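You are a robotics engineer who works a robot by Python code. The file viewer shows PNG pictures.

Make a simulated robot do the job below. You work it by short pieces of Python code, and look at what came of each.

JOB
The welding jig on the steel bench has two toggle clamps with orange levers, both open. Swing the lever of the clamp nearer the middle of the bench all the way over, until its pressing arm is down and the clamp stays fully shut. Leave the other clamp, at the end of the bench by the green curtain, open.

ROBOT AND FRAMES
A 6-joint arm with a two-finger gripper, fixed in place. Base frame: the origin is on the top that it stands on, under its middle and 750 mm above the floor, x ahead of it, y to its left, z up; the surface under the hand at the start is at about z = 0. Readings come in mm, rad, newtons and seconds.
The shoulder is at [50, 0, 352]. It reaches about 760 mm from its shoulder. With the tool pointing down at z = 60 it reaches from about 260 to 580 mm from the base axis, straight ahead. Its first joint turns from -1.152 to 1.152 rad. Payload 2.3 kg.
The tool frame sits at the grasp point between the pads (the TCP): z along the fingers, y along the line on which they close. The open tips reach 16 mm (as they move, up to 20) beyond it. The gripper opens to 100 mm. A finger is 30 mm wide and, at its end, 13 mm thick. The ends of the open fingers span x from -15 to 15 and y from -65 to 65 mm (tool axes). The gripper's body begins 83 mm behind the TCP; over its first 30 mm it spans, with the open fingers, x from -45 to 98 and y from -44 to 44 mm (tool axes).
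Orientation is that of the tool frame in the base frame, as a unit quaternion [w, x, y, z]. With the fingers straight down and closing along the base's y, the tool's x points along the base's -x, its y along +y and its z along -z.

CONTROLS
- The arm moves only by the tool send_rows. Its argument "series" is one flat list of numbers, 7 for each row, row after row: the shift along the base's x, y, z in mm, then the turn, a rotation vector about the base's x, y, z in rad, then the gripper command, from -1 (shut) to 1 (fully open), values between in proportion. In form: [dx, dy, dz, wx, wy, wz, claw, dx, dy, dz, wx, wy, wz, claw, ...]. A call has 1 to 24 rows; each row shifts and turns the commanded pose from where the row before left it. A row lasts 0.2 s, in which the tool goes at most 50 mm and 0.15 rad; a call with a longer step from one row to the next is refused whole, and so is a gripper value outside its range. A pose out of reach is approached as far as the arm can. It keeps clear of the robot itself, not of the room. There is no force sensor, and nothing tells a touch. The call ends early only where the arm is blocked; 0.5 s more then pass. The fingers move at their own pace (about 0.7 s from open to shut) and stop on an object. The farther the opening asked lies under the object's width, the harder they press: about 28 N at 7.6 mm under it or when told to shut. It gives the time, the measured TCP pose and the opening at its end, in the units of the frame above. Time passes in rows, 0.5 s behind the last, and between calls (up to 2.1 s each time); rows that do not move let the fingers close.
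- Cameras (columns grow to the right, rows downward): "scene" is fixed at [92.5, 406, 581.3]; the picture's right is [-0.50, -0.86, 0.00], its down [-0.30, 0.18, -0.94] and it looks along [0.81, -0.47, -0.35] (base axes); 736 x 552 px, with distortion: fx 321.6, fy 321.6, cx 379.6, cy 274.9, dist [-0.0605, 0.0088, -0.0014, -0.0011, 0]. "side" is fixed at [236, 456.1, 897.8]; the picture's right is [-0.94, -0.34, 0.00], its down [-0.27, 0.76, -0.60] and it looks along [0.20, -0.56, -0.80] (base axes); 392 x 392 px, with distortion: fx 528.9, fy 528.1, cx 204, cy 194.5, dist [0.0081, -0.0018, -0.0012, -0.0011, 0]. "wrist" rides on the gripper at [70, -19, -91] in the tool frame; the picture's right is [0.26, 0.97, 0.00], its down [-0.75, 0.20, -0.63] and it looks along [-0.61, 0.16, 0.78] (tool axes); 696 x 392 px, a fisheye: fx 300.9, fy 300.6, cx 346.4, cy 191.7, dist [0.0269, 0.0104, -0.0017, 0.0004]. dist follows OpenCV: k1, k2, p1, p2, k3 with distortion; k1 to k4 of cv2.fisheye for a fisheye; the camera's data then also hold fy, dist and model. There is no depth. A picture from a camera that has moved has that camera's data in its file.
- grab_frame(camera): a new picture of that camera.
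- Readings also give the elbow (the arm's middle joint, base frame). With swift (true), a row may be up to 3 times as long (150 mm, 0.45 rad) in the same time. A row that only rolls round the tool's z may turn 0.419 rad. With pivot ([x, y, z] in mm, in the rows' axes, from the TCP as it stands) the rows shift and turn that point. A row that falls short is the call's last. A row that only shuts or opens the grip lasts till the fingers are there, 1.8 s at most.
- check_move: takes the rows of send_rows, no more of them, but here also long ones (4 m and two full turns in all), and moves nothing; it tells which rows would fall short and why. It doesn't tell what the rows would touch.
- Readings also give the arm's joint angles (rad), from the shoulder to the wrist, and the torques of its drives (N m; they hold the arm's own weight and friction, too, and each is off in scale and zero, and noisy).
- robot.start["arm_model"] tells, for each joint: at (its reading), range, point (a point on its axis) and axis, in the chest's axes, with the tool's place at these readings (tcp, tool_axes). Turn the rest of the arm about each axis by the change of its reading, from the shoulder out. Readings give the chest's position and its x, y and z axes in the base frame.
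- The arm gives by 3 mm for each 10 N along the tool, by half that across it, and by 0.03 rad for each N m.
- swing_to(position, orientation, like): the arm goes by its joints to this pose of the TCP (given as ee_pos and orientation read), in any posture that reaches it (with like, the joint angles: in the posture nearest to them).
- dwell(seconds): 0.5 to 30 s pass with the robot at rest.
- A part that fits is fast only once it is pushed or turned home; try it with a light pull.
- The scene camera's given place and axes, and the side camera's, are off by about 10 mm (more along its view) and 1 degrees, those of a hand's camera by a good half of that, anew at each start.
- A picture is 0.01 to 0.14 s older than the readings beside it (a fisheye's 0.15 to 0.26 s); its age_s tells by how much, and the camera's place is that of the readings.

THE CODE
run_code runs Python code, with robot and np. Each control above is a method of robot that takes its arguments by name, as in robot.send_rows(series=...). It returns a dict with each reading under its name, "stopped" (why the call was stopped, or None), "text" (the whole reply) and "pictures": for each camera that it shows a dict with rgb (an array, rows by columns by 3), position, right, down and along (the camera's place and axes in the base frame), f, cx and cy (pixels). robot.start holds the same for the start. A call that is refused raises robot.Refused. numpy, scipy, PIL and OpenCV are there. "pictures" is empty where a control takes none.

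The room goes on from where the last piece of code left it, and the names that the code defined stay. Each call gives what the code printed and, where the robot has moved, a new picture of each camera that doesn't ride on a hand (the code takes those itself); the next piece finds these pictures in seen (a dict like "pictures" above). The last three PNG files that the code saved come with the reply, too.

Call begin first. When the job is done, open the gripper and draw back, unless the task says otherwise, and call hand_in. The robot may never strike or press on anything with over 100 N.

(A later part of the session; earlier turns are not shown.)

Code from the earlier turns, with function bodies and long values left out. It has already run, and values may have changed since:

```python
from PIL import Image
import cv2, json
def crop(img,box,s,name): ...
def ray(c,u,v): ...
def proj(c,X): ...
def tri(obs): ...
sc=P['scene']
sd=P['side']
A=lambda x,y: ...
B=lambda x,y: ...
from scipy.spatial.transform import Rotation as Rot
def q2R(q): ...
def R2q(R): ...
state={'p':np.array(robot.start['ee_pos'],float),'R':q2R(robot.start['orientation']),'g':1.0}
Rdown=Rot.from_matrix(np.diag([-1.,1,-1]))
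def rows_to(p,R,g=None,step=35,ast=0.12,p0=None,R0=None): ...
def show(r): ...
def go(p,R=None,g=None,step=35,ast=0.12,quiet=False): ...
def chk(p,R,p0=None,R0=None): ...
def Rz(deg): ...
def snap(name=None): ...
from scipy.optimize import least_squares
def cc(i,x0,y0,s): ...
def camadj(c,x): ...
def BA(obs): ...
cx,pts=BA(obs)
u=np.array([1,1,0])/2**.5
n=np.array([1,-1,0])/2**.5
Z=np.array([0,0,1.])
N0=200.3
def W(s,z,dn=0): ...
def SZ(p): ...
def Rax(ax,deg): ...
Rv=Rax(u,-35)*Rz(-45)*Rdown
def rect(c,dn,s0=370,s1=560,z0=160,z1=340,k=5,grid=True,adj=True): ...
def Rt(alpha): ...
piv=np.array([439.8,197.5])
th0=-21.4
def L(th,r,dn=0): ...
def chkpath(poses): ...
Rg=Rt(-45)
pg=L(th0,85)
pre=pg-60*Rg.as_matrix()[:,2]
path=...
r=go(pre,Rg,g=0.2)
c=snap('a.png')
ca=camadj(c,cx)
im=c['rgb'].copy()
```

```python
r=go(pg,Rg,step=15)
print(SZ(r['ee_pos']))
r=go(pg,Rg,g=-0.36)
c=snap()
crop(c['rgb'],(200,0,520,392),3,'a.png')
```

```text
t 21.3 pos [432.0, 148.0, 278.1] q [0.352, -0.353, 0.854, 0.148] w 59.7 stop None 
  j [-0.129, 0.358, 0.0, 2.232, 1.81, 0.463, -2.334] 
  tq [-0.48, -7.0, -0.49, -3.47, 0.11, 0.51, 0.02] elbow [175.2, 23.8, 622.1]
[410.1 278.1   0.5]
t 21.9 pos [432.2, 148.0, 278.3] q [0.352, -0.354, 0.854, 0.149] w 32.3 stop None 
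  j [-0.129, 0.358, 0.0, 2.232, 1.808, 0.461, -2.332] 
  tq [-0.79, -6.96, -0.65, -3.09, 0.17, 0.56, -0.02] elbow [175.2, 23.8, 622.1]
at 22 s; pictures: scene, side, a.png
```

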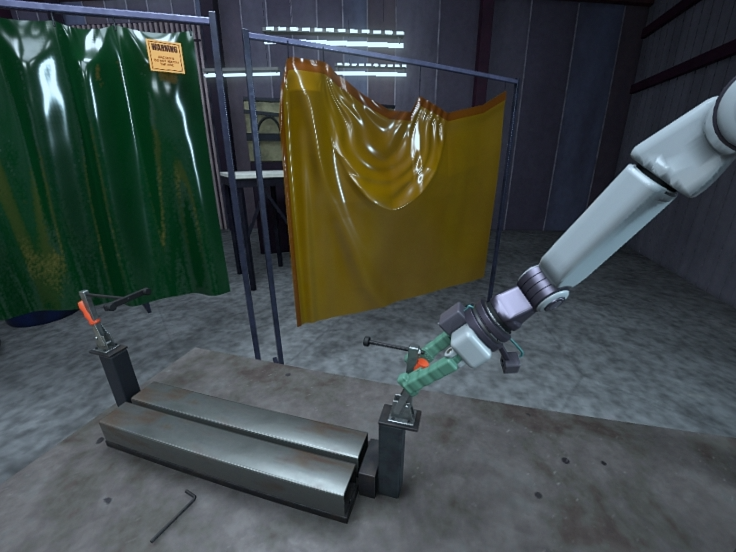

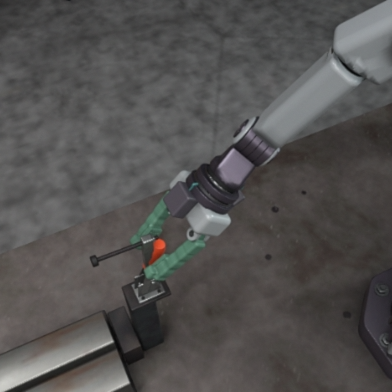

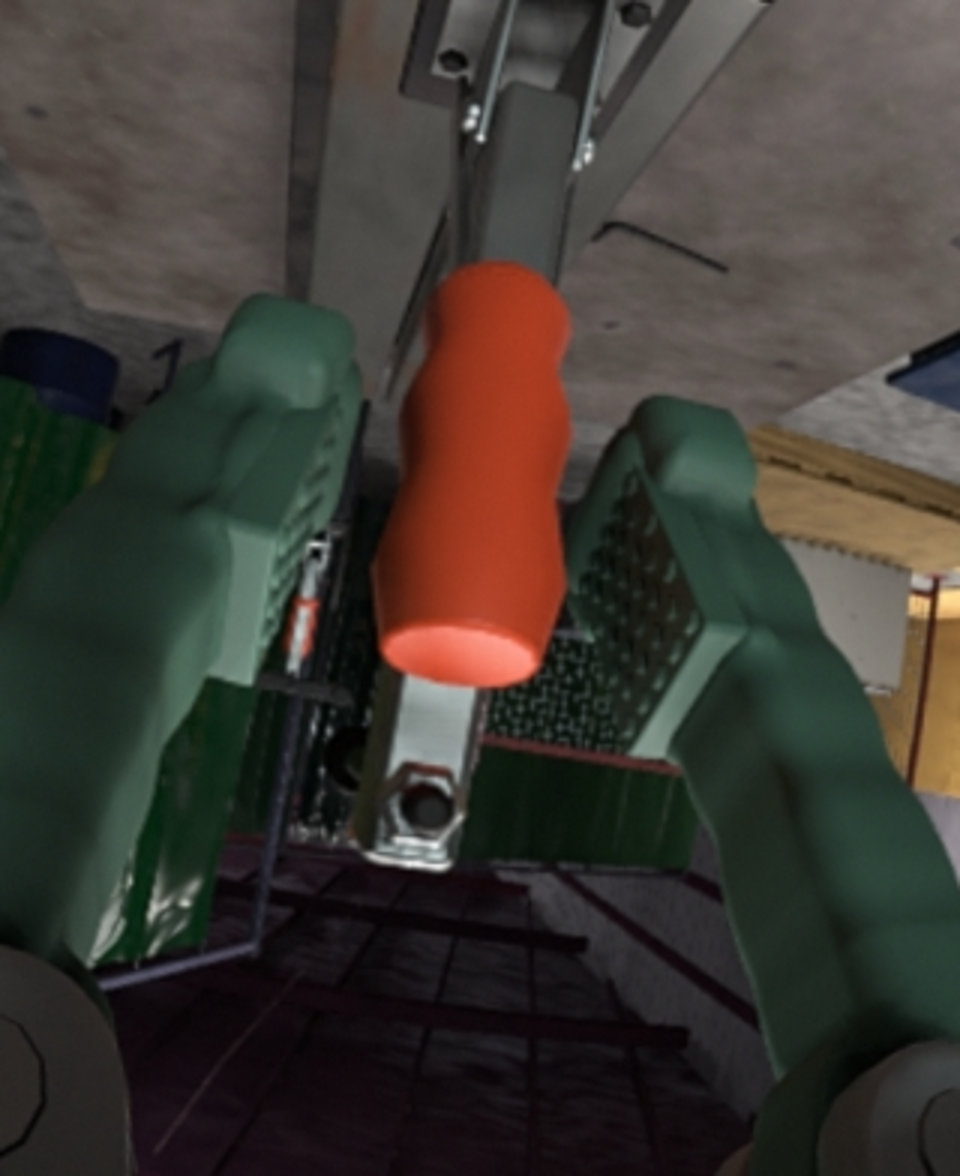

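```python
r=go(pg,Rg,g=-1.0)
print(SZ(r['ee_pos']))
c0=snap(); s0=robot.grab_frame(camera='scene')['pictures']['scene']
log=[]
def swing(th,alpha=None,r_=85,dstep=1.5,dn=0):
    t0=state.get('th',th0); a0=state.get('al',-45)
    if alpha is None: alpha=a0+th-t0
    k=max(1,int(np.ceil(abs(th-t0)/dstep))); assert k<=24
    p0,R0=state['p'],state['R']; ser=[]
    for i in range(1,k+1):
        p=L(t0+(th-t0)*i/k,r_,dn); R=Rt(a0+(alpha-a0)*i/k)
        ser+=list(p-p0)+list((R*R0.inv()).as_rotvec())+[state['g']];p0,R0=p,R
    r=robot.send_rows(series=[float(x) for x in ser])
    state['last']=r; show(r)
    if r['stopped']:
        print(r['text']); state['p']=np.array(r['ee_pos'],float); state['R']=q2R(r['orientation'])
    else:
        state.update(p=p0,R=R0,th=th,al=alpha)
    print('cmd',SZ(p0),'meas',SZ(r['ee_pos']),'rot err',(q2R(r['orientation'])*R0.inv()).as_rotvec().round(3))
    log.append((th,alpha,r))
    return r
r=swing(th0+3,dstep=1)
c1=snap(); s1=robot.grab_frame(camera='scene')['pictures']['scene']
crop(np.hstack([c0['rgb'][:,230:480],c1['rgb'][:,230:480]]),(0,0,500,392),2,'a.png')
crop(np.hstack([s0['rgb'][310:440,330:470],s1['rgb'][310:440,330:470]]),(0,0,280,130),4,'b.png')
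```

```text
t 23.2 pos [432.3, 147.9, 278.2] q [0.352, -0.353, 0.854, 0.148] w 16.1 stop None 
  j [-0.127, 0.36, 0.0, 2.232, 1.808, 0.461, -2.332] 
  tq [-0.91, -6.87, -0.44, -2.88, 0.26, 0.58, -0.13] elbow [175.2, 23.8, 622.1]
[410.3 278.2   0.8]
t 24.9 pos [433.8, 150.7, 278.8] q [0.329, -0.356, 0.864, 0.137] w 16.1 stop None 
  j [-0.152, 0.354, 0.0, 2.18, 1.611, 0.407, -2.115] 
  tq [-2.62, -7.54, -0.44, -3.15, 0.14, 1.16, -0.01] elbow [175.0, 25.9, 620.3]
cmd [413.  278.2  -0. ] meas [ 4.133e+02  2.788e+02 -1.000e-01] rot err [-0.001  0.005 -0.003]
at 25 s; pictures: scene, side, a.png, b.png
```

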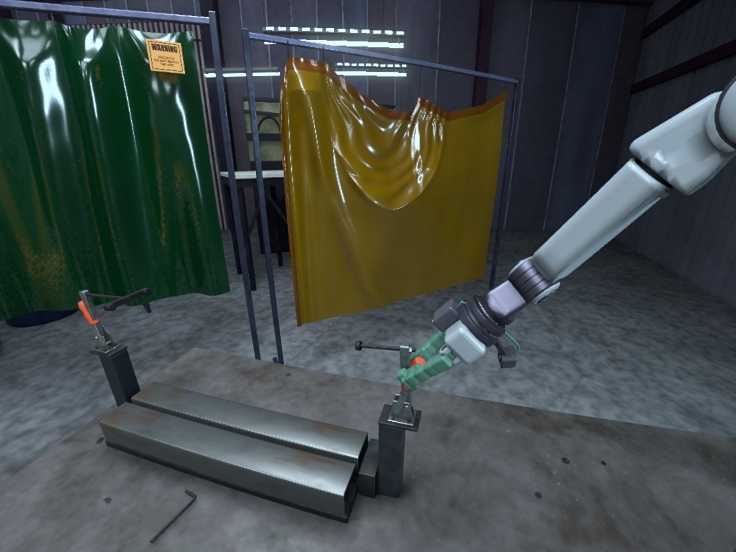

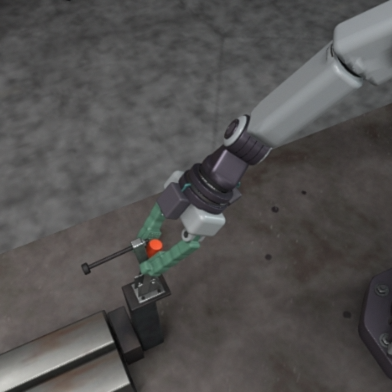

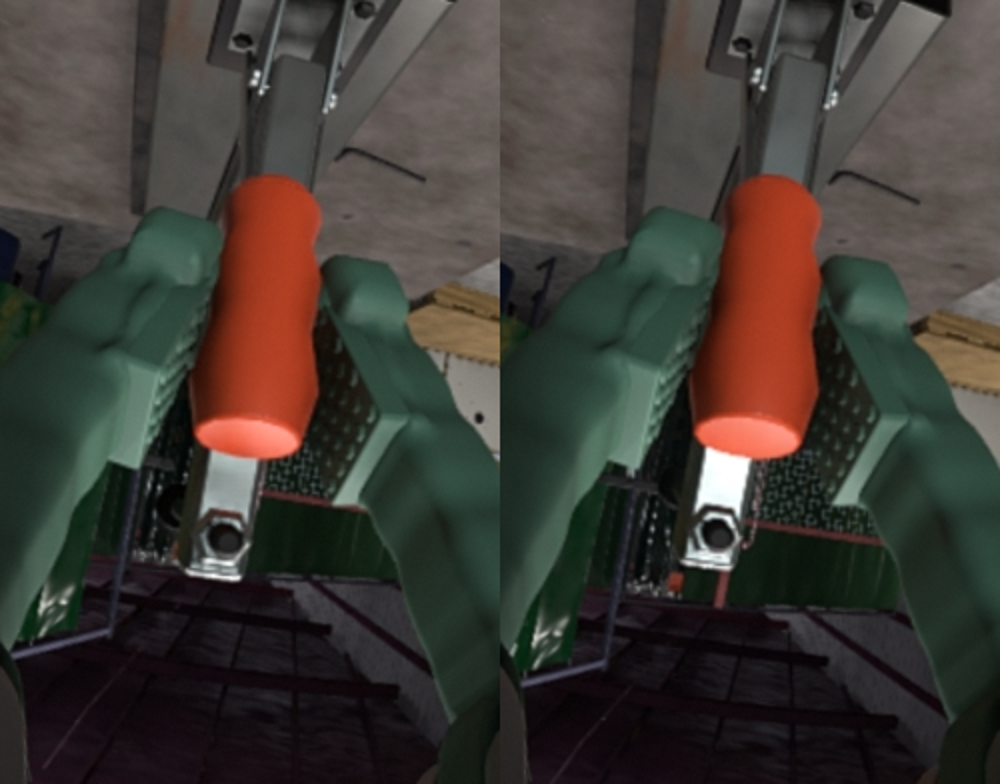

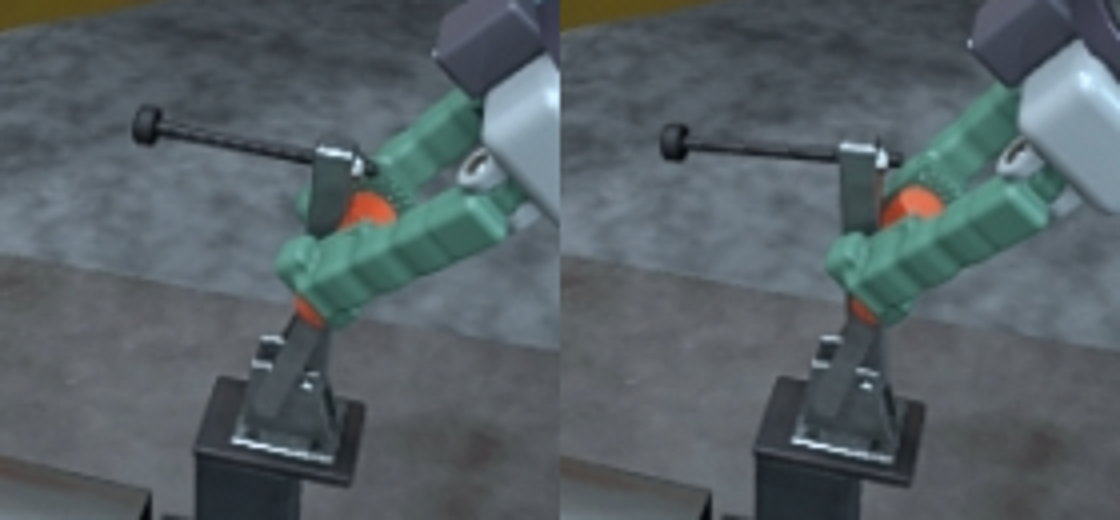

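```python
hist=[]
def look():
    c=snap(); s=robot.grab_frame(camera='scene')['pictures']['scene']; d=robot.grab_frame(camera='side')['pictures']['side']
    hist.append((state.get('th'),c,s,d))
    a=cv2.resize(c['rgb'][:,200:500],None,fx=2,fy=2,interpolation=cv2.INTER_CUBIC)
    b=cv2.resize(s['rgb'][300:496,290:470],None,fx=4,fy=4,interpolation=cv2.INTER_CUBIC)
    Image.fromarray(np.hstack([a,b])).save('a.png')
r=swing(-10); r=swing(-3); look()
```

```text
t 26.8 pos [441.0, 158.8, 282.1] q [0.264, -0.365, 0.886, 0.109] w 16.1 stop None 
  j [-0.209, 0.374, 0.0, 2.021, 0.915, 0.386, -1.37] 
  tq [-2.87, -9.05, -0.82, -3.79, 0.69, 0.99, -0.01] elbow [179.0, 36.3, 619.4]
cmd [425.  281.2  -0. ] meas [424.1 282.1  -0.8] rot err [-0.005  0.005 -0.004]
t 28.1 pos [450.0, 166.4, 280.6] q [0.21, -0.37, 0.901, 0.086] w 16.1 stop None 
  j [-0.257, 0.421, 0.0, 1.866, 0.478, 0.499, -0.906] 
  tq [-3.46, -8.76, -0.47, -3.88, 0.9, 0.16, -0.04] elbow [189.7, 47.8, 610.6]
cmd [435.4 282.4  -0. ] meas [4.359e+02 2.806e+02 2.000e-01] rot err [-0.005  0.004 -0.006]
at 29 s; pictures: scene, side, a.png
```

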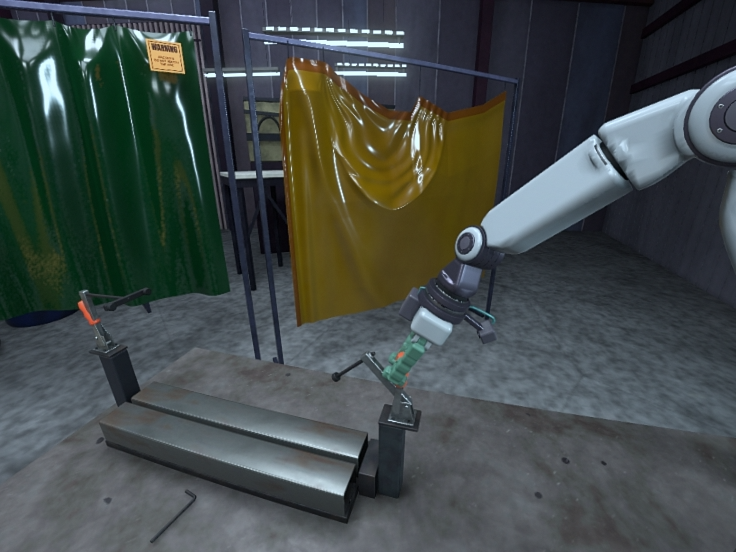

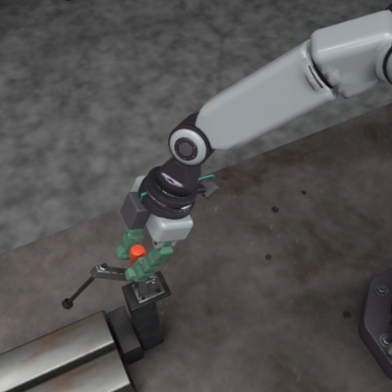

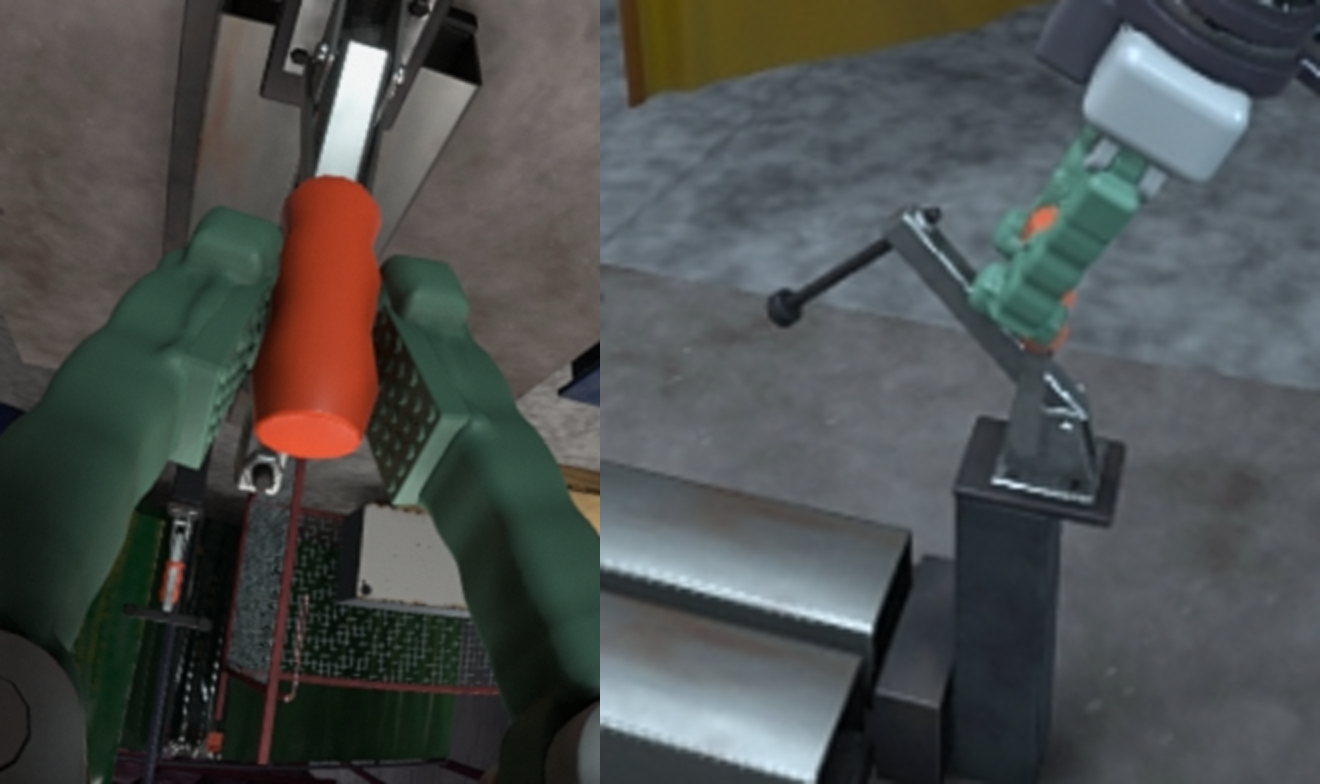

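```python
def fitcam(c,pairs):
    def f(x):
        cc_=camadj(c,x)
        return np.r_[x[:3]/0.02*0.5,x[3:]/10*0.5,np.concatenate([proj(cc_,X)[0]-uv for X,uv in pairs])]
    s=least_squares(f,np.zeros(6)); print(s.x.round(3),s.fun[6:].std()); return s.x
xa=fitcam(sc,[(pts[k],np.array(o[1:])) for k,o in dict(tip=A(468,263),foot=A(183,157),armtop=A(420,188),pFL=A(245,563),pRL=A(440,600),pRR=A(457,505),pFR=A(273,472),postRL=A(346,936)).items()]+[(pts['key2'],np.array([152,542.]))])
xb=fitcam(sd,[(pts[k],np.array(o[1:])) for k,o in dict(tip=B(538,205),foot=B(146,305),armtop=B(465,170),pFL=B(372,600),pRL=B(605,500),pRR=B(537,367),pFR=B(312,463),postRL=B(562,790)).items()])
def onplane(c,uv,dn=0):
    o,d=ray(c,*uv); t=(N0+dn-o@n)/(d@n); return SZ(o+t*d)
sca=camadj(sc,xa); sda=camadj(sd,xb)
apv=np.array([422.5,212])
def armang(f): 
    v=f[:2]-apv; v0=SZ(pts['foot'])[:2]-apv
    return round(np.degrees(np.arctan2(v0[1],v0[0])-np.arctan2(v[1],v[0])),1), round(np.linalg.norm(v),1), round(np.linalg.norm(v0),1)
for uv in [(358.3,345.3),(335.8,376.7)]:
    f=onplane(sca,uv); print(f,armang(f))
r=swing(7); look()
def rect2(s,x,dn=0,**kw): return rect(camadj(s,x),dn,adj=False,**kw)
Image.fromarray(rect2(hist[-1][2],xa,s0=380,s1=580,z0=100,z1=340,k=4)).save('b.png')
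```

```text
[ 7.0000e-03  5.0000e-03 -5.0000e-03 -8.4900e+00 -7.6300e+00  1.5929e+01] 0.3981559170492551
[-4.0000e-03 -1.2000e-02  6.0000e-03 -2.4360e+00  1.7670e+00 -2.0637e+01] 0.39725810576773035
[503.2 307.4  -0. ] (np.float64(7.2), np.float64(125.0), np.float64(124.6))
[543.8 239.3  -0. ] (np.float64(44.3), np.float64(124.3), np.float64(124.6))
t 30.3 pos [459.9, 174.8, 280.8] q [0.13, -0.377, 0.915, 0.052] w 16.1 stop None 
  j [-0.314, 0.52, 0.0, 1.628, 0.182, 0.745, -0.586] 
  tq [-2.93, -10.01, -0.47, -4.01, 0.82, -0.32, -0.25] elbow [209.4, 67.3, 595.6]
cmd [450.2 281.9  -0. ] meas [448.8 280.8   1.3] rot err [-0.008  0.004 -0.004]
at 31 s; pictures: scene, side, a.png, b.png
```

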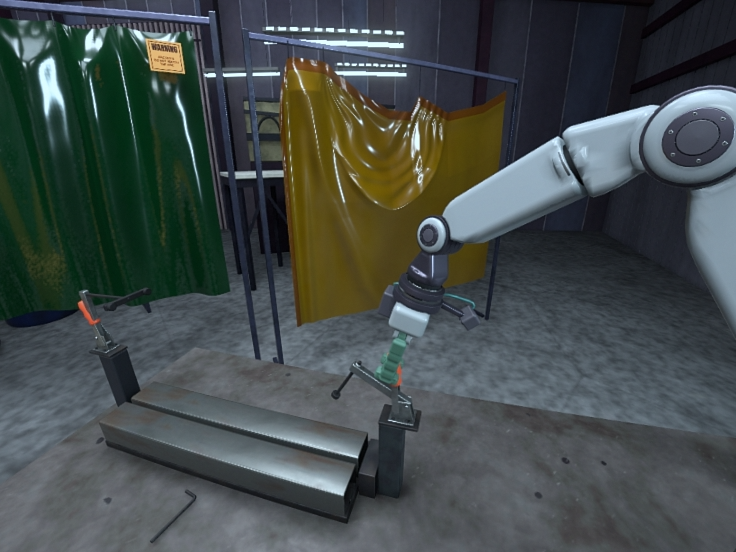

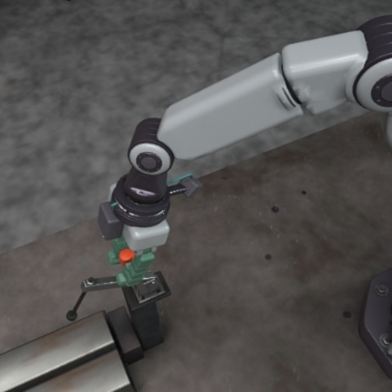

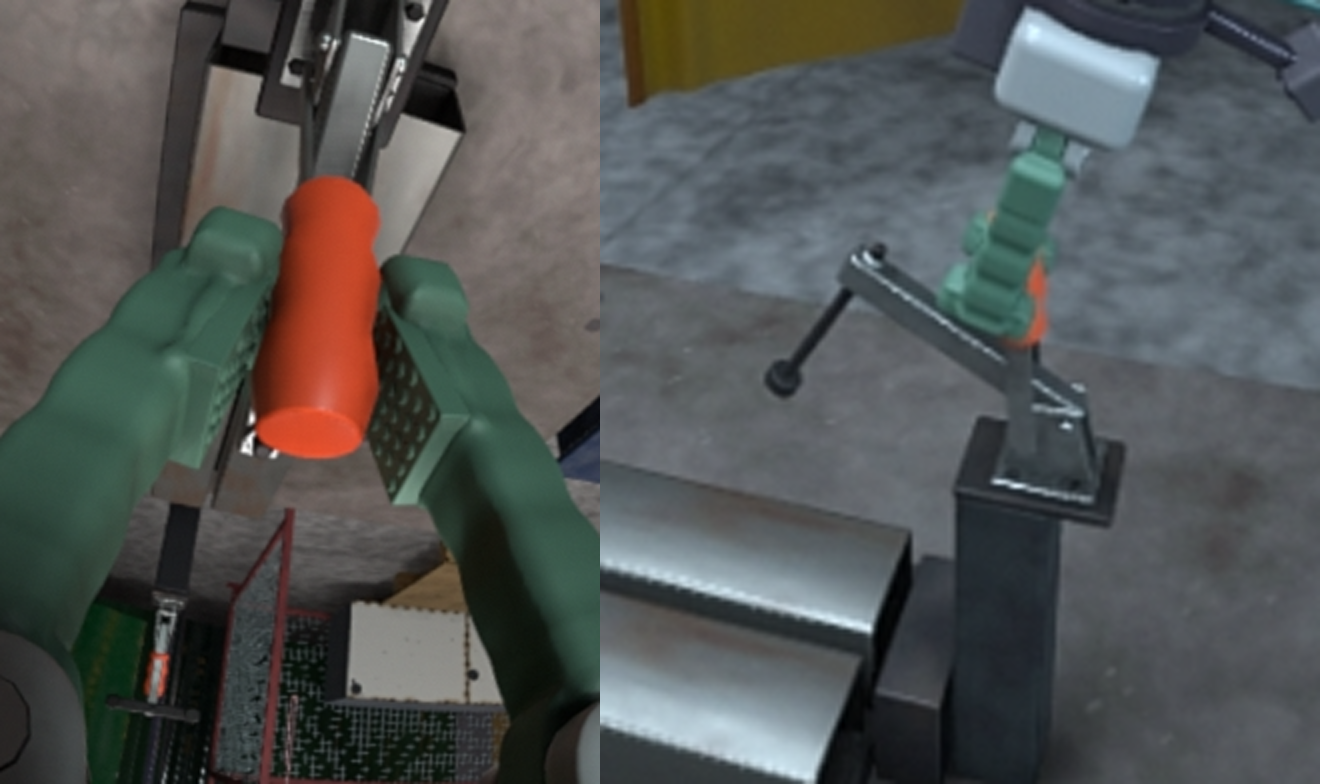

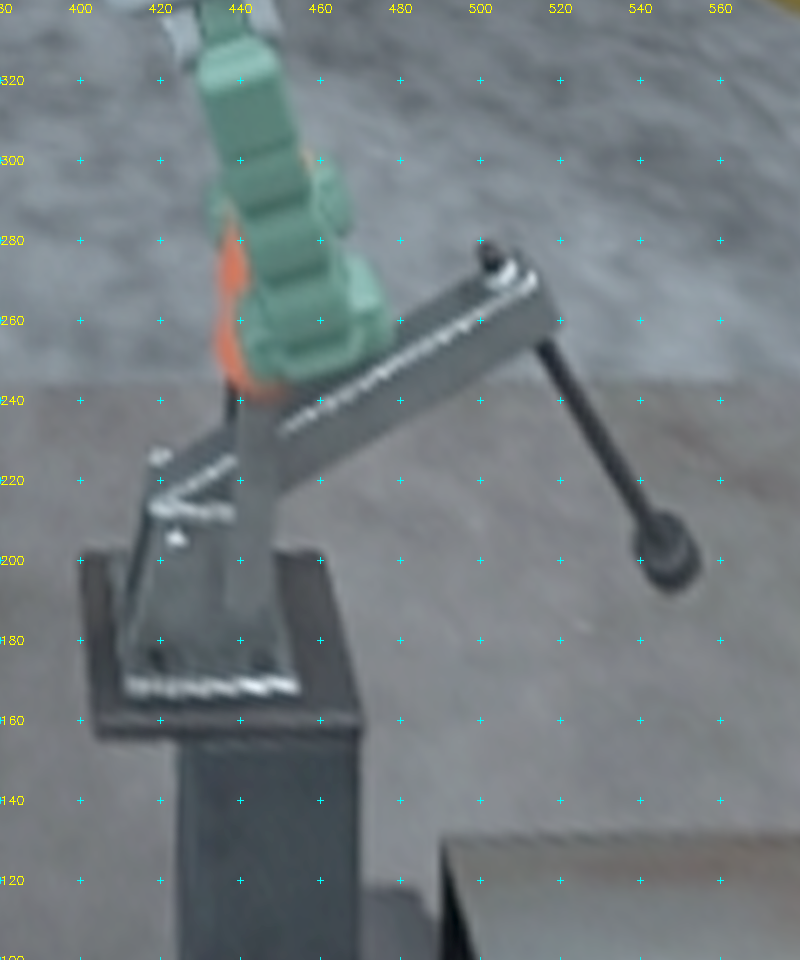

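```python
r=swing(16,-11); r=swing(25,-6); look()
Image.fromarray(rect2(hist[-1][2],xa,s0=380,s1=580,z0=100,z1=340,k=4)).save('b.png')
```

```text
t 32.3 pos [467.6, 185.6, 278.1] q [0.085, -0.379, 0.921, 0.034] w 16.1 stop None 
  j [-0.346, 0.609, 0.0, 1.456, 0.094, 0.913, -0.487] 
  tq [-2.0, -10.56, -0.56, -5.11, 0.55, -0.66, -0.07] elbow [226.3, 81.5, 580.2]
cmd [463.2 279.2   0. ] meas [461.9 278.1  -0.9] rot err [-0.007  0.005 -0.005]
t 33.8 pos [477.3, 195.0, 274.1] q [0.042, -0.38, 0.924, 0.017] w 16.1 stop None 
  j [-0.372, 0.716, 0.0, 1.265, 0.042, 1.077, -0.428] 
  tq [-2.25, -11.23, -0.51, -4.82, 0.71, -0.68, -0.03] elbow [245.3, 97.0, 559.3]
cmd [475.7 274.5  -0. ] meas [475.4 274.1  -0.7] rot err [-0.01   0.01  -0.005]
at 34 s; pictures: scene, side, a.png, b.png
```

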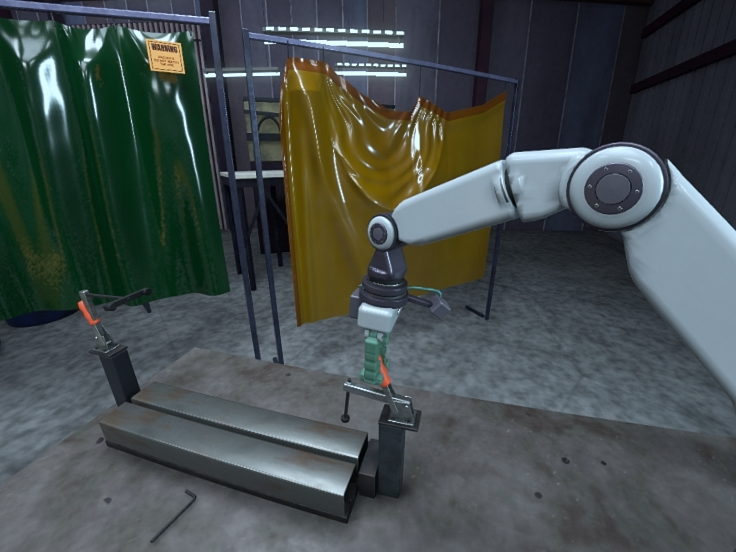

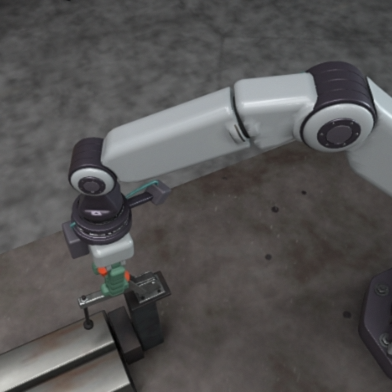

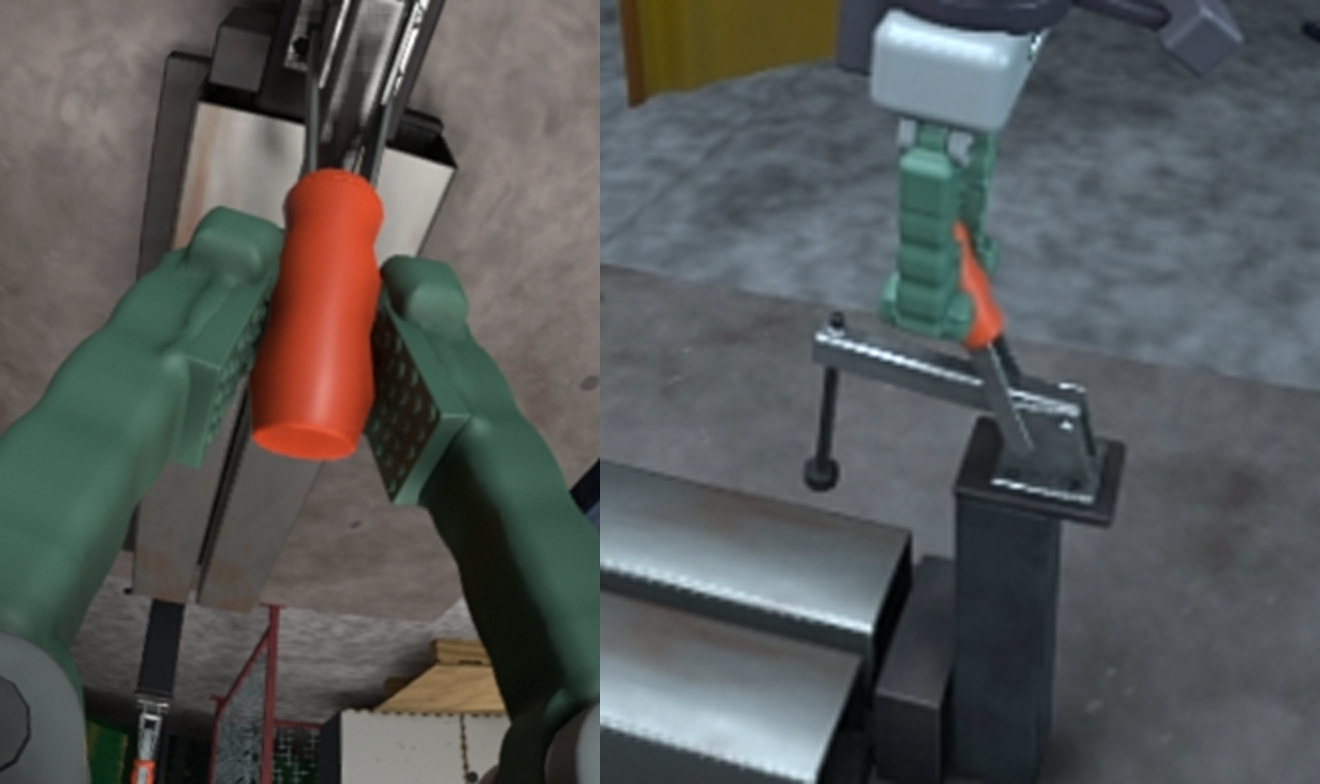

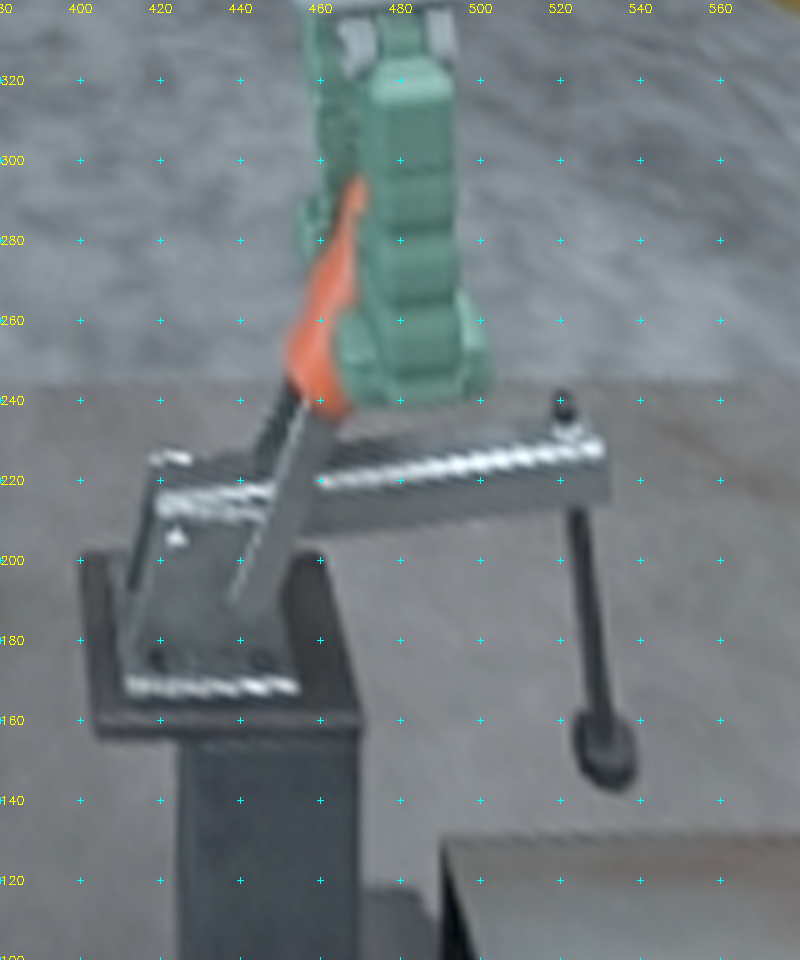

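```python
am=robot.start['arm_model']
def fk(q):
    pts_=np.array(am['point'],float); ax=np.array(am['axis'],float); tcp=np.array(am['tcp'],float)
    pts_=pts_.copy(); ax=ax.copy()
    for i in range(7):
        if i==2: continue
        R=Rot.from_rotvec(ax[i]*(q[i]-am['at'][i]))
        tcp=pts_[i]+R.apply(tcp-pts_[i])
        for j in range(i+1,7):
            pts_[j]=pts_[i]+R.apply(pts_[j]-pts_[i]); ax[j]=R.apply(ax[j])
    return pts_,ax,tcp
def jac(q):
    p,a,t=fk(q); return np.array([np.cross(a[i],t-p[i])/1000 for i in range(7)])
def tang(th): return u*np.cos(np.radians(th))-Z*np.sin(np.radians(th))
print('torque for 10 N tangential',(jac(r['joint angles'])@tang(28)*10).round(2))
print('torque for 10 N radial',(jac(r['joint angles'])@tang(28-90)*10).round(2))
def tq(k=4):
    return np.mean([robot.dwell(seconds=0.5)['joint torques'] for _ in range(k)],0).round(2)
print(tq())
for t,a in [(28,-5),(31,-4),(34,-3)]:
    r=swing(t,a,dstep=1); print('   mean',tq(3))
look()
Image.fromarray(rect2(hist[-1][2],xa,s0=380,s1=580,z0=100,z1=340,k=4)).save('b.png')
```

```text
torque for 10 N tangential [-1.77  1.55  0.   -1.13  0.66 -1.62 -0.  ]
torque for 10 N radial [-0.94 -4.45  0.   -3.44  0.43 -1.06 -0.  ]
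[ -1.94 -11.12  -0.54  -4.75   0.63  -0.47  -0.  ]
t 37.1 pos [480.2, 197.5, 273.0] q [0.037, -0.381, 0.924, 0.016] w 16.1 stop None 
  j [-0.377, 0.737, 0.0, 1.23, 0.035, 1.101, -0.421] 
  tq [-1.87, -10.92, -0.64, -4.92, 0.46, -0.62, -0.2] elbow [247.1, 98.4, 554.4]
cmd [479.7 272.6  -0. ] meas [ 4.792e+02  2.730e+02 -4.000e-01] rot err [-0.004  0.006 -0.003]
   mean [ -1.87 -11.16  -0.65  -4.85   0.34  -0.64  -0.18]
t 39.6 pos [481.9, 199.3, 270.6] q [0.03, -0.381, 0.924, 0.01] w 16.1 stop None 
  j [-0.384, 0.764, 0.0, 1.183, 0.024, 1.134, -0.408] 
  tq [-3.1, -10.12, -0.64, -4.43, 0.97, -0.14, -0.08] elbow [256.1, 104.3, 549.7]
cmd [483.6 270.4   0. ] meas [481.7 270.6  -0.5] rot err [-0.008  0.002 -0.003]
   mean [-3.120e+00 -1.068e+01 -5.500e-01 -3.970e+00  8.100e-01 -2.600e-01
  1.000e-02]
t 41.9 pos [484.8, 202.1, 268.3] q [0.022, -0.38, 0.925, 0.007] w 16.1 stop None 
  j [-0.389, 0.792, 0.0, 1.136, 0.017, 1.169, -0.398] 
  tq [-3.67, -10.59, -0.82, -4.41, 0.9, -0.23, 0.05] elbow [255.9, 106.4, 541.5]
cmd [487.3 268.    0. ] meas [ 4.857e+02  2.683e+02 -4.000e-01] rot err [-0.007  0.002 -0.006]
   mean [-3.270e+00 -1.085e+01 -6.900e-01 -4.240e+00  9.500e-01 -3.200e-01
  1.000e-02]
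at 44 s; pictures: scene, side, a.png, b.png
```

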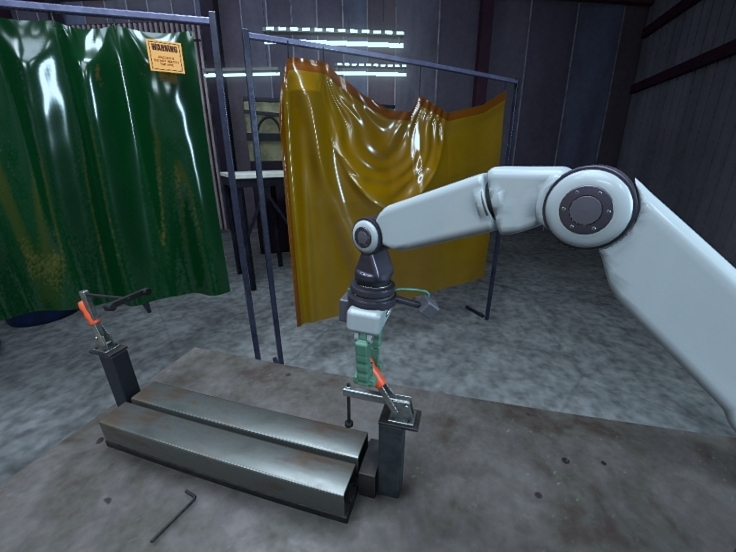

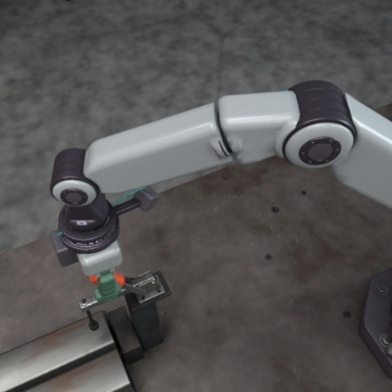

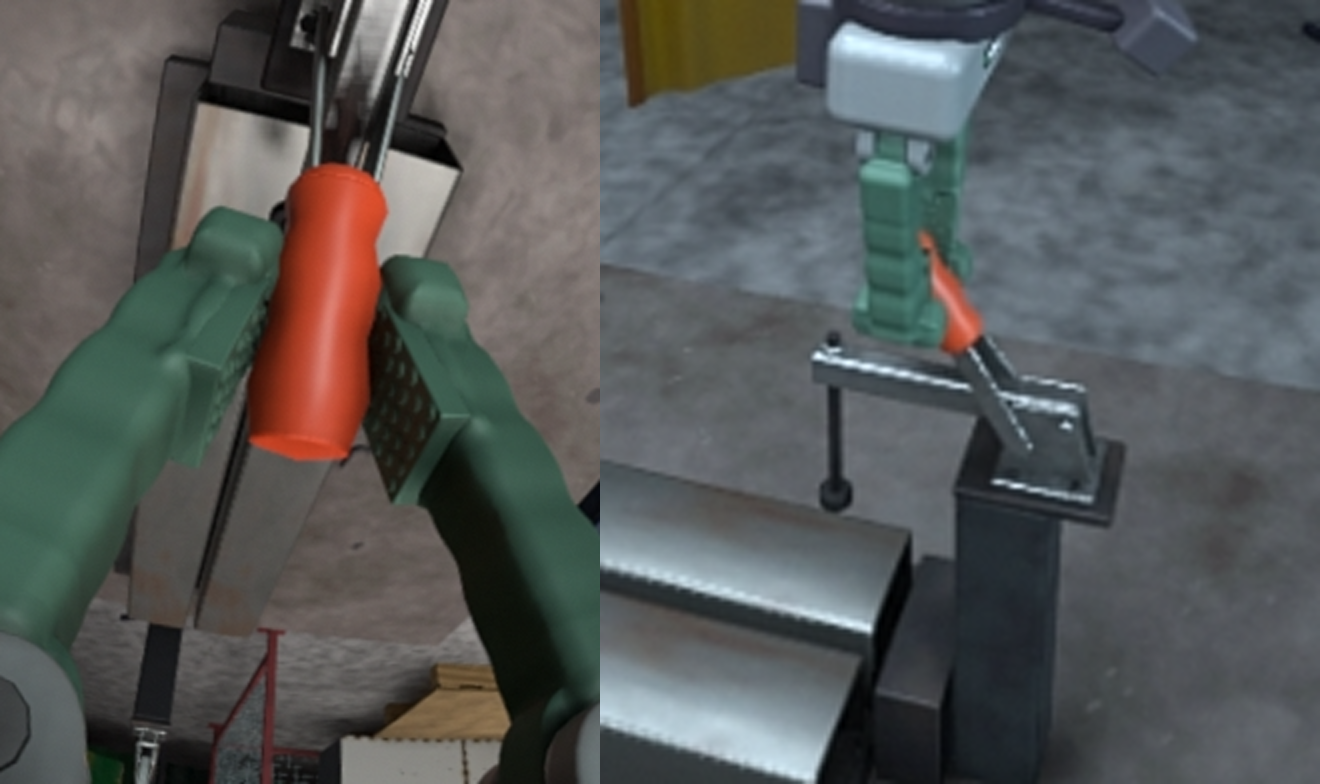

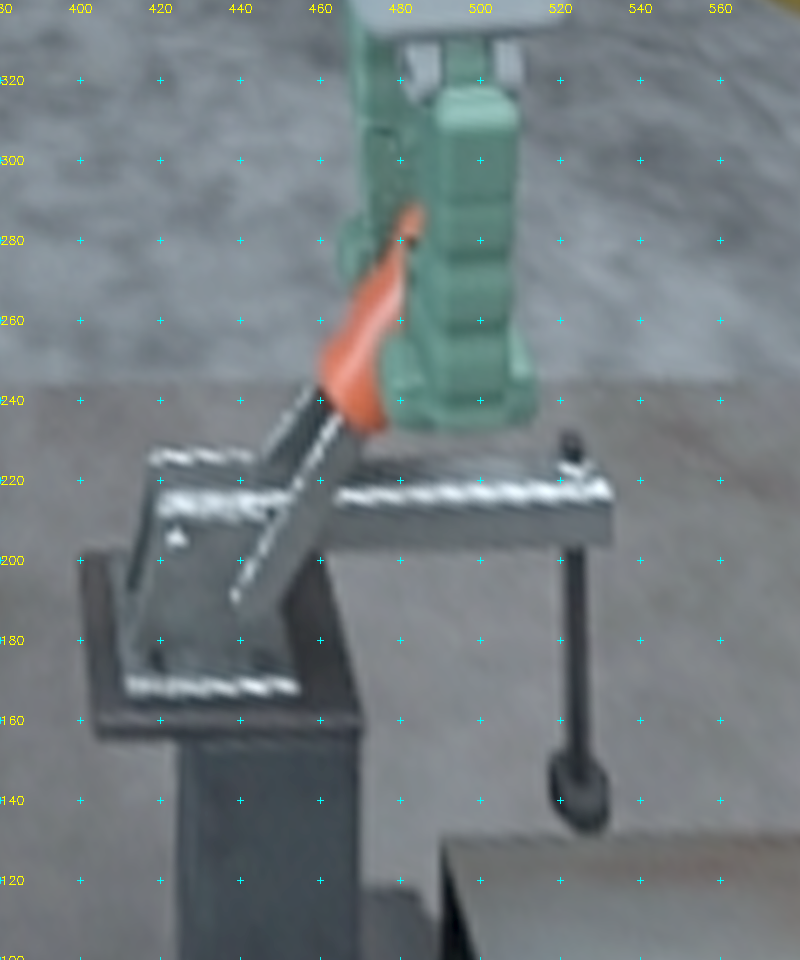

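```python
base=tq(3)
def step(t,a):
    r=swing(t,a,dstep=1); m=tq(3); J=jac(r['joint angles'])
    idx=[0,1,3,4,5]
    F=np.linalg.lstsq(J[idx],(m-base)[idx],rcond=None)[0]
    lag=(state['p']-np.array(r['ee_pos']))@tang(t)
    print('>> th',t,'mean',m,'dF tang %.1f rad %.1f n %.1f lag %.1f'%(F@tang(t),F@tang(t-90),F@n,lag))
    return F@tang(t),lag,r
for t,a in [(36,-2.5),(38,-2),(40,-1.5),(42,-1)]:
    f,lag,r=step(t,a)
    if f>18 or lag>4.5 or r['stopped']: break
look()
Image.fromarray(rect2(hist[-1][2],xa,s0=380,s1=580,z0=100,z1=340,k=4)).save('b.png')
```

```text
t 46.1 pos [486.6, 203.7, 265.5] q [0.018, -0.381, 0.924, 0.005] w 16.1 stop None 
  j [-0.394, 0.813, 0.0, 1.105, 0.01, 1.189, -0.391] 
  tq [-3.74, -10.17, -0.72, -4.45, 0.98, -0.24, 0.01] elbow [262.5, 111.0, 536.7]
cmd [489.8 266.3  -0. ] meas [ 4.881e+02  2.655e+02 -3.000e-01] rot err [-0.008  0.001 -0.003]
>> th 36 mean [ -3.31 -10.72  -0.66  -4.03   0.96  -0.28  -0.  ] dF tang 0.5 rad -0.5 n -0.3 lag 0.9
t 48.2 pos [488.7, 205.3, 264.5] q [0.013, -0.38, 0.925, 0.004] w 16.1 stop None 
  j [-0.396, 0.829, 0.0, 1.08, 0.007, 1.206, -0.387] 
  tq [-3.06, -10.45, -0.7, -4.15, 1.04, -0.39, -0.04] elbow [265.3, 109.3, 534.5]
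cmd [492.1 264.5  -0. ] meas [4.907e+02 2.645e+02 1.000e-01] rot err [-0.007  0.004 -0.006]
>> th 38 mean [ -3.2  -10.78  -0.61  -4.11   1.03  -0.33  -0.03] dF tang 0.5 rad -0.3 n -0.1 lag 1.1
t 50.4 pos [490.4, 208.1, 261.8] q [0.01, -0.381, 0.925, 0.003] w 16.1 stop None 
  j [-0.398, 0.848, 0.0, 1.049, 0.007, 1.225, -0.384] 
  tq [-3.17, -10.66, -0.44, -4.24, 0.99, -0.36, -0.01] elbow [268.3, 113.1, 527.8]
cmd [494.4 262.6  -0. ] meas [493.9 261.8  -0.7] rot err [-0.005  0.002 -0.004]
>> th 40 mean [ -3.57 -10.32  -0.61  -3.56   0.86   0.29   0.03] dF tang -0.6 rad -1.8 n -1.4 lag -0.1
t 52.9 pos [491.7, 209.6, 260.8] q [0.004, -0.382, 0.924, 0.001] w 16.1 stop None 
  j [-0.401, 0.869, 0.0, 1.018, 0.002, 1.246, -0.38] 
  tq [-1.86, -11.03, -0.64, -3.5, 0.62, -0.16, -0.05] elbow [269.6, 116.6, 523.5]
cmd [496.7 260.7  -0. ] meas [495.9 260.8  -0.8] rot err [-0.007  0.006 -0.001]
>> th 42 mean [ -2.32 -11.    -0.6   -3.83   0.52  -0.2    0.  ] dF tang -1.1 rad -1.0 n 1.1 lag 0.7
at 55 s; pictures: scene, side, a.png, b.png
```

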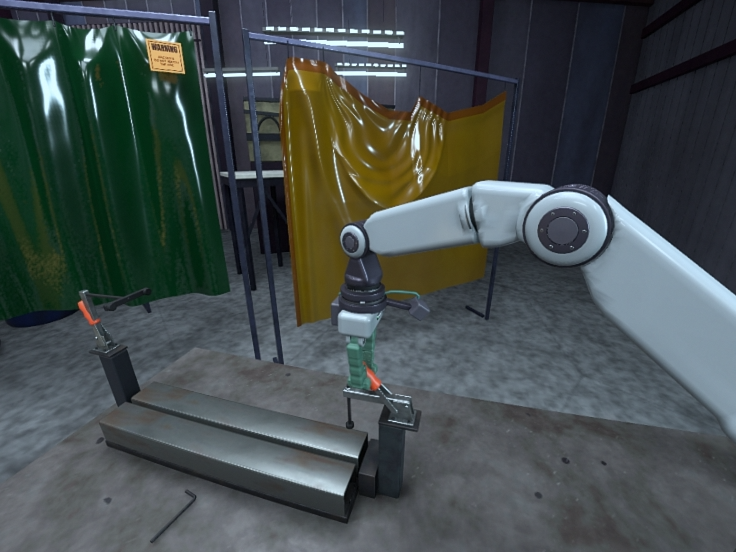

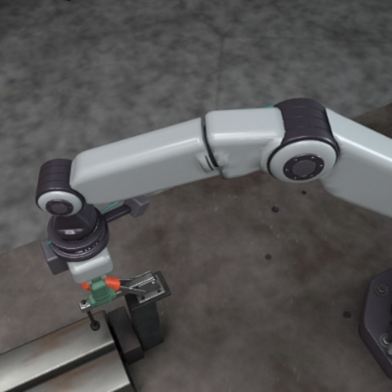

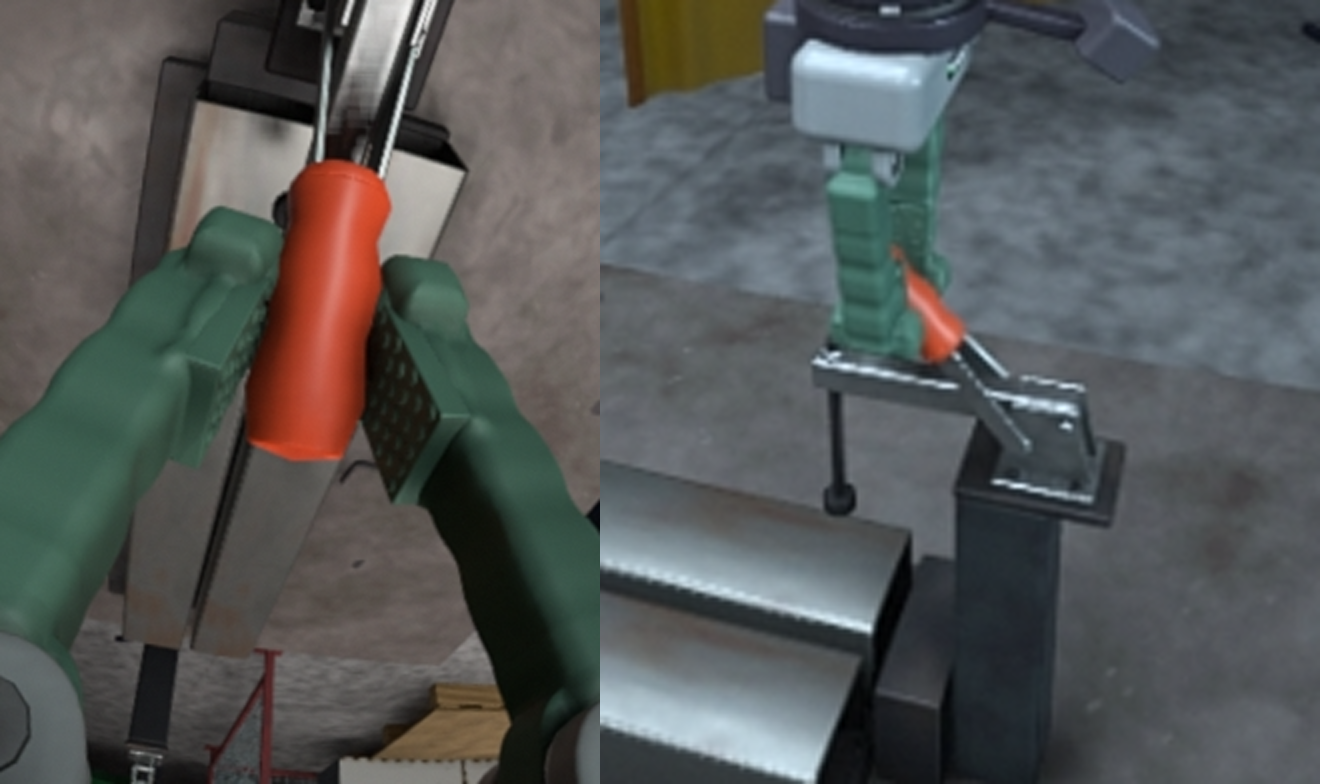

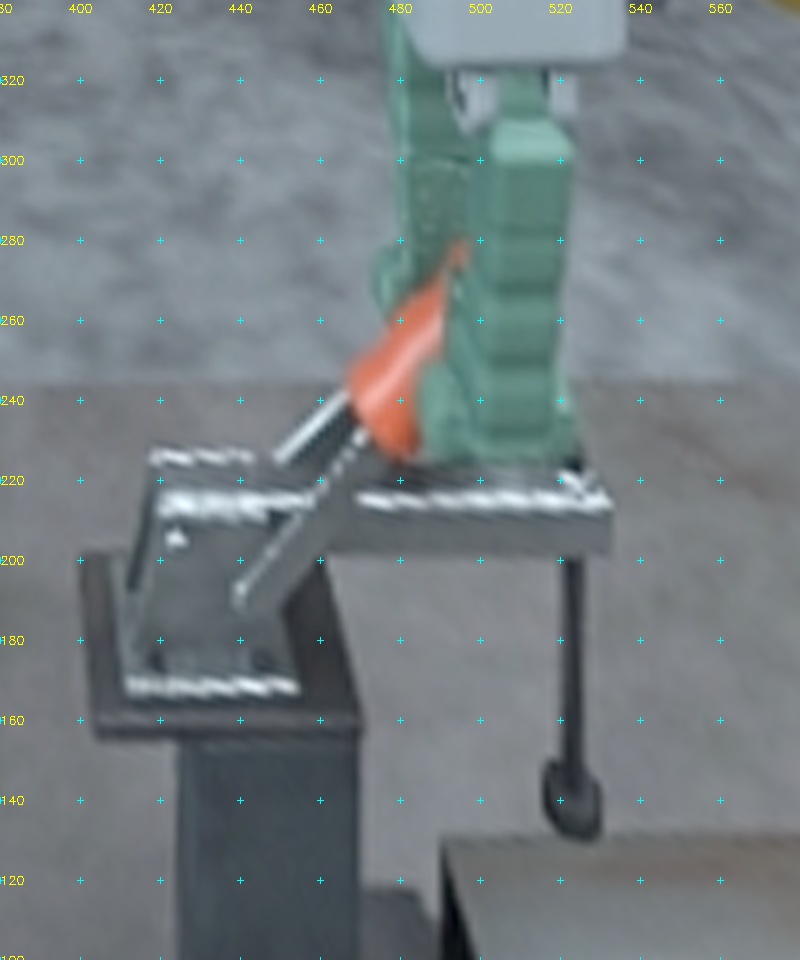

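```python
for t,a in [(44,-1),(46,-1),(48,-1),(50,-1)]:
    f,lag,r=step(t,a)
    if f>12 or lag>3.5 or r['stopped']: break
look()
Image.fromarray(rect2(hist[-1][2],xa,s0=380,s1=580,z0=100,z1=340,k=4)).save('b.png')
```

```text
t 55.5 pos [492.0, 209.8, 260.5] q [0.004, -0.382, 0.924, 0.0] w 16.1 stop None 
  j [-0.403, 0.873, 0.0, 1.011, 0.0, 1.25, -0.379] 
  tq [-3.74, -10.27, -0.65, -4.79, 0.96, -1.59, 0.04] elbow [272.2, 115.7, 524.4]
cmd [498.8 258.6  -0. ] meas [496.2 260.5  -0.8] rot err [-0.009  0.005 -0.001]
>> th 44 mean [-3.39 -9.93 -0.54 -4.92  1.04 -1.36 -0.01] dF tang 6.0 rad 1.3 n 1.6 lag 3.2
t 57.6 pos [492.0, 209.9, 260.4] q [0.0, -0.38, 0.925, -0.002] w 16.1 stop None 
  j [-0.403, 0.88, 0.0, 0.997, -0.003, 1.264, -0.377] 
  tq [-4.21, -7.83, -0.47, -5.56, 1.26, -2.98, 0.02] elbow [272.6, 115.9, 522.0]
cmd [500.9 256.5  -0. ] meas [496.3 260.4  -0.8] rot err [-0.016  0.011 -0.006]
>> th 46 mean [-4.02 -7.75 -0.71 -5.25  1.28 -2.92  0.02] dF tang 15.0 rad 2.3 n 3.1 lag 6.0
at 60 s; pictures: scene, side, a.png, b.png
```

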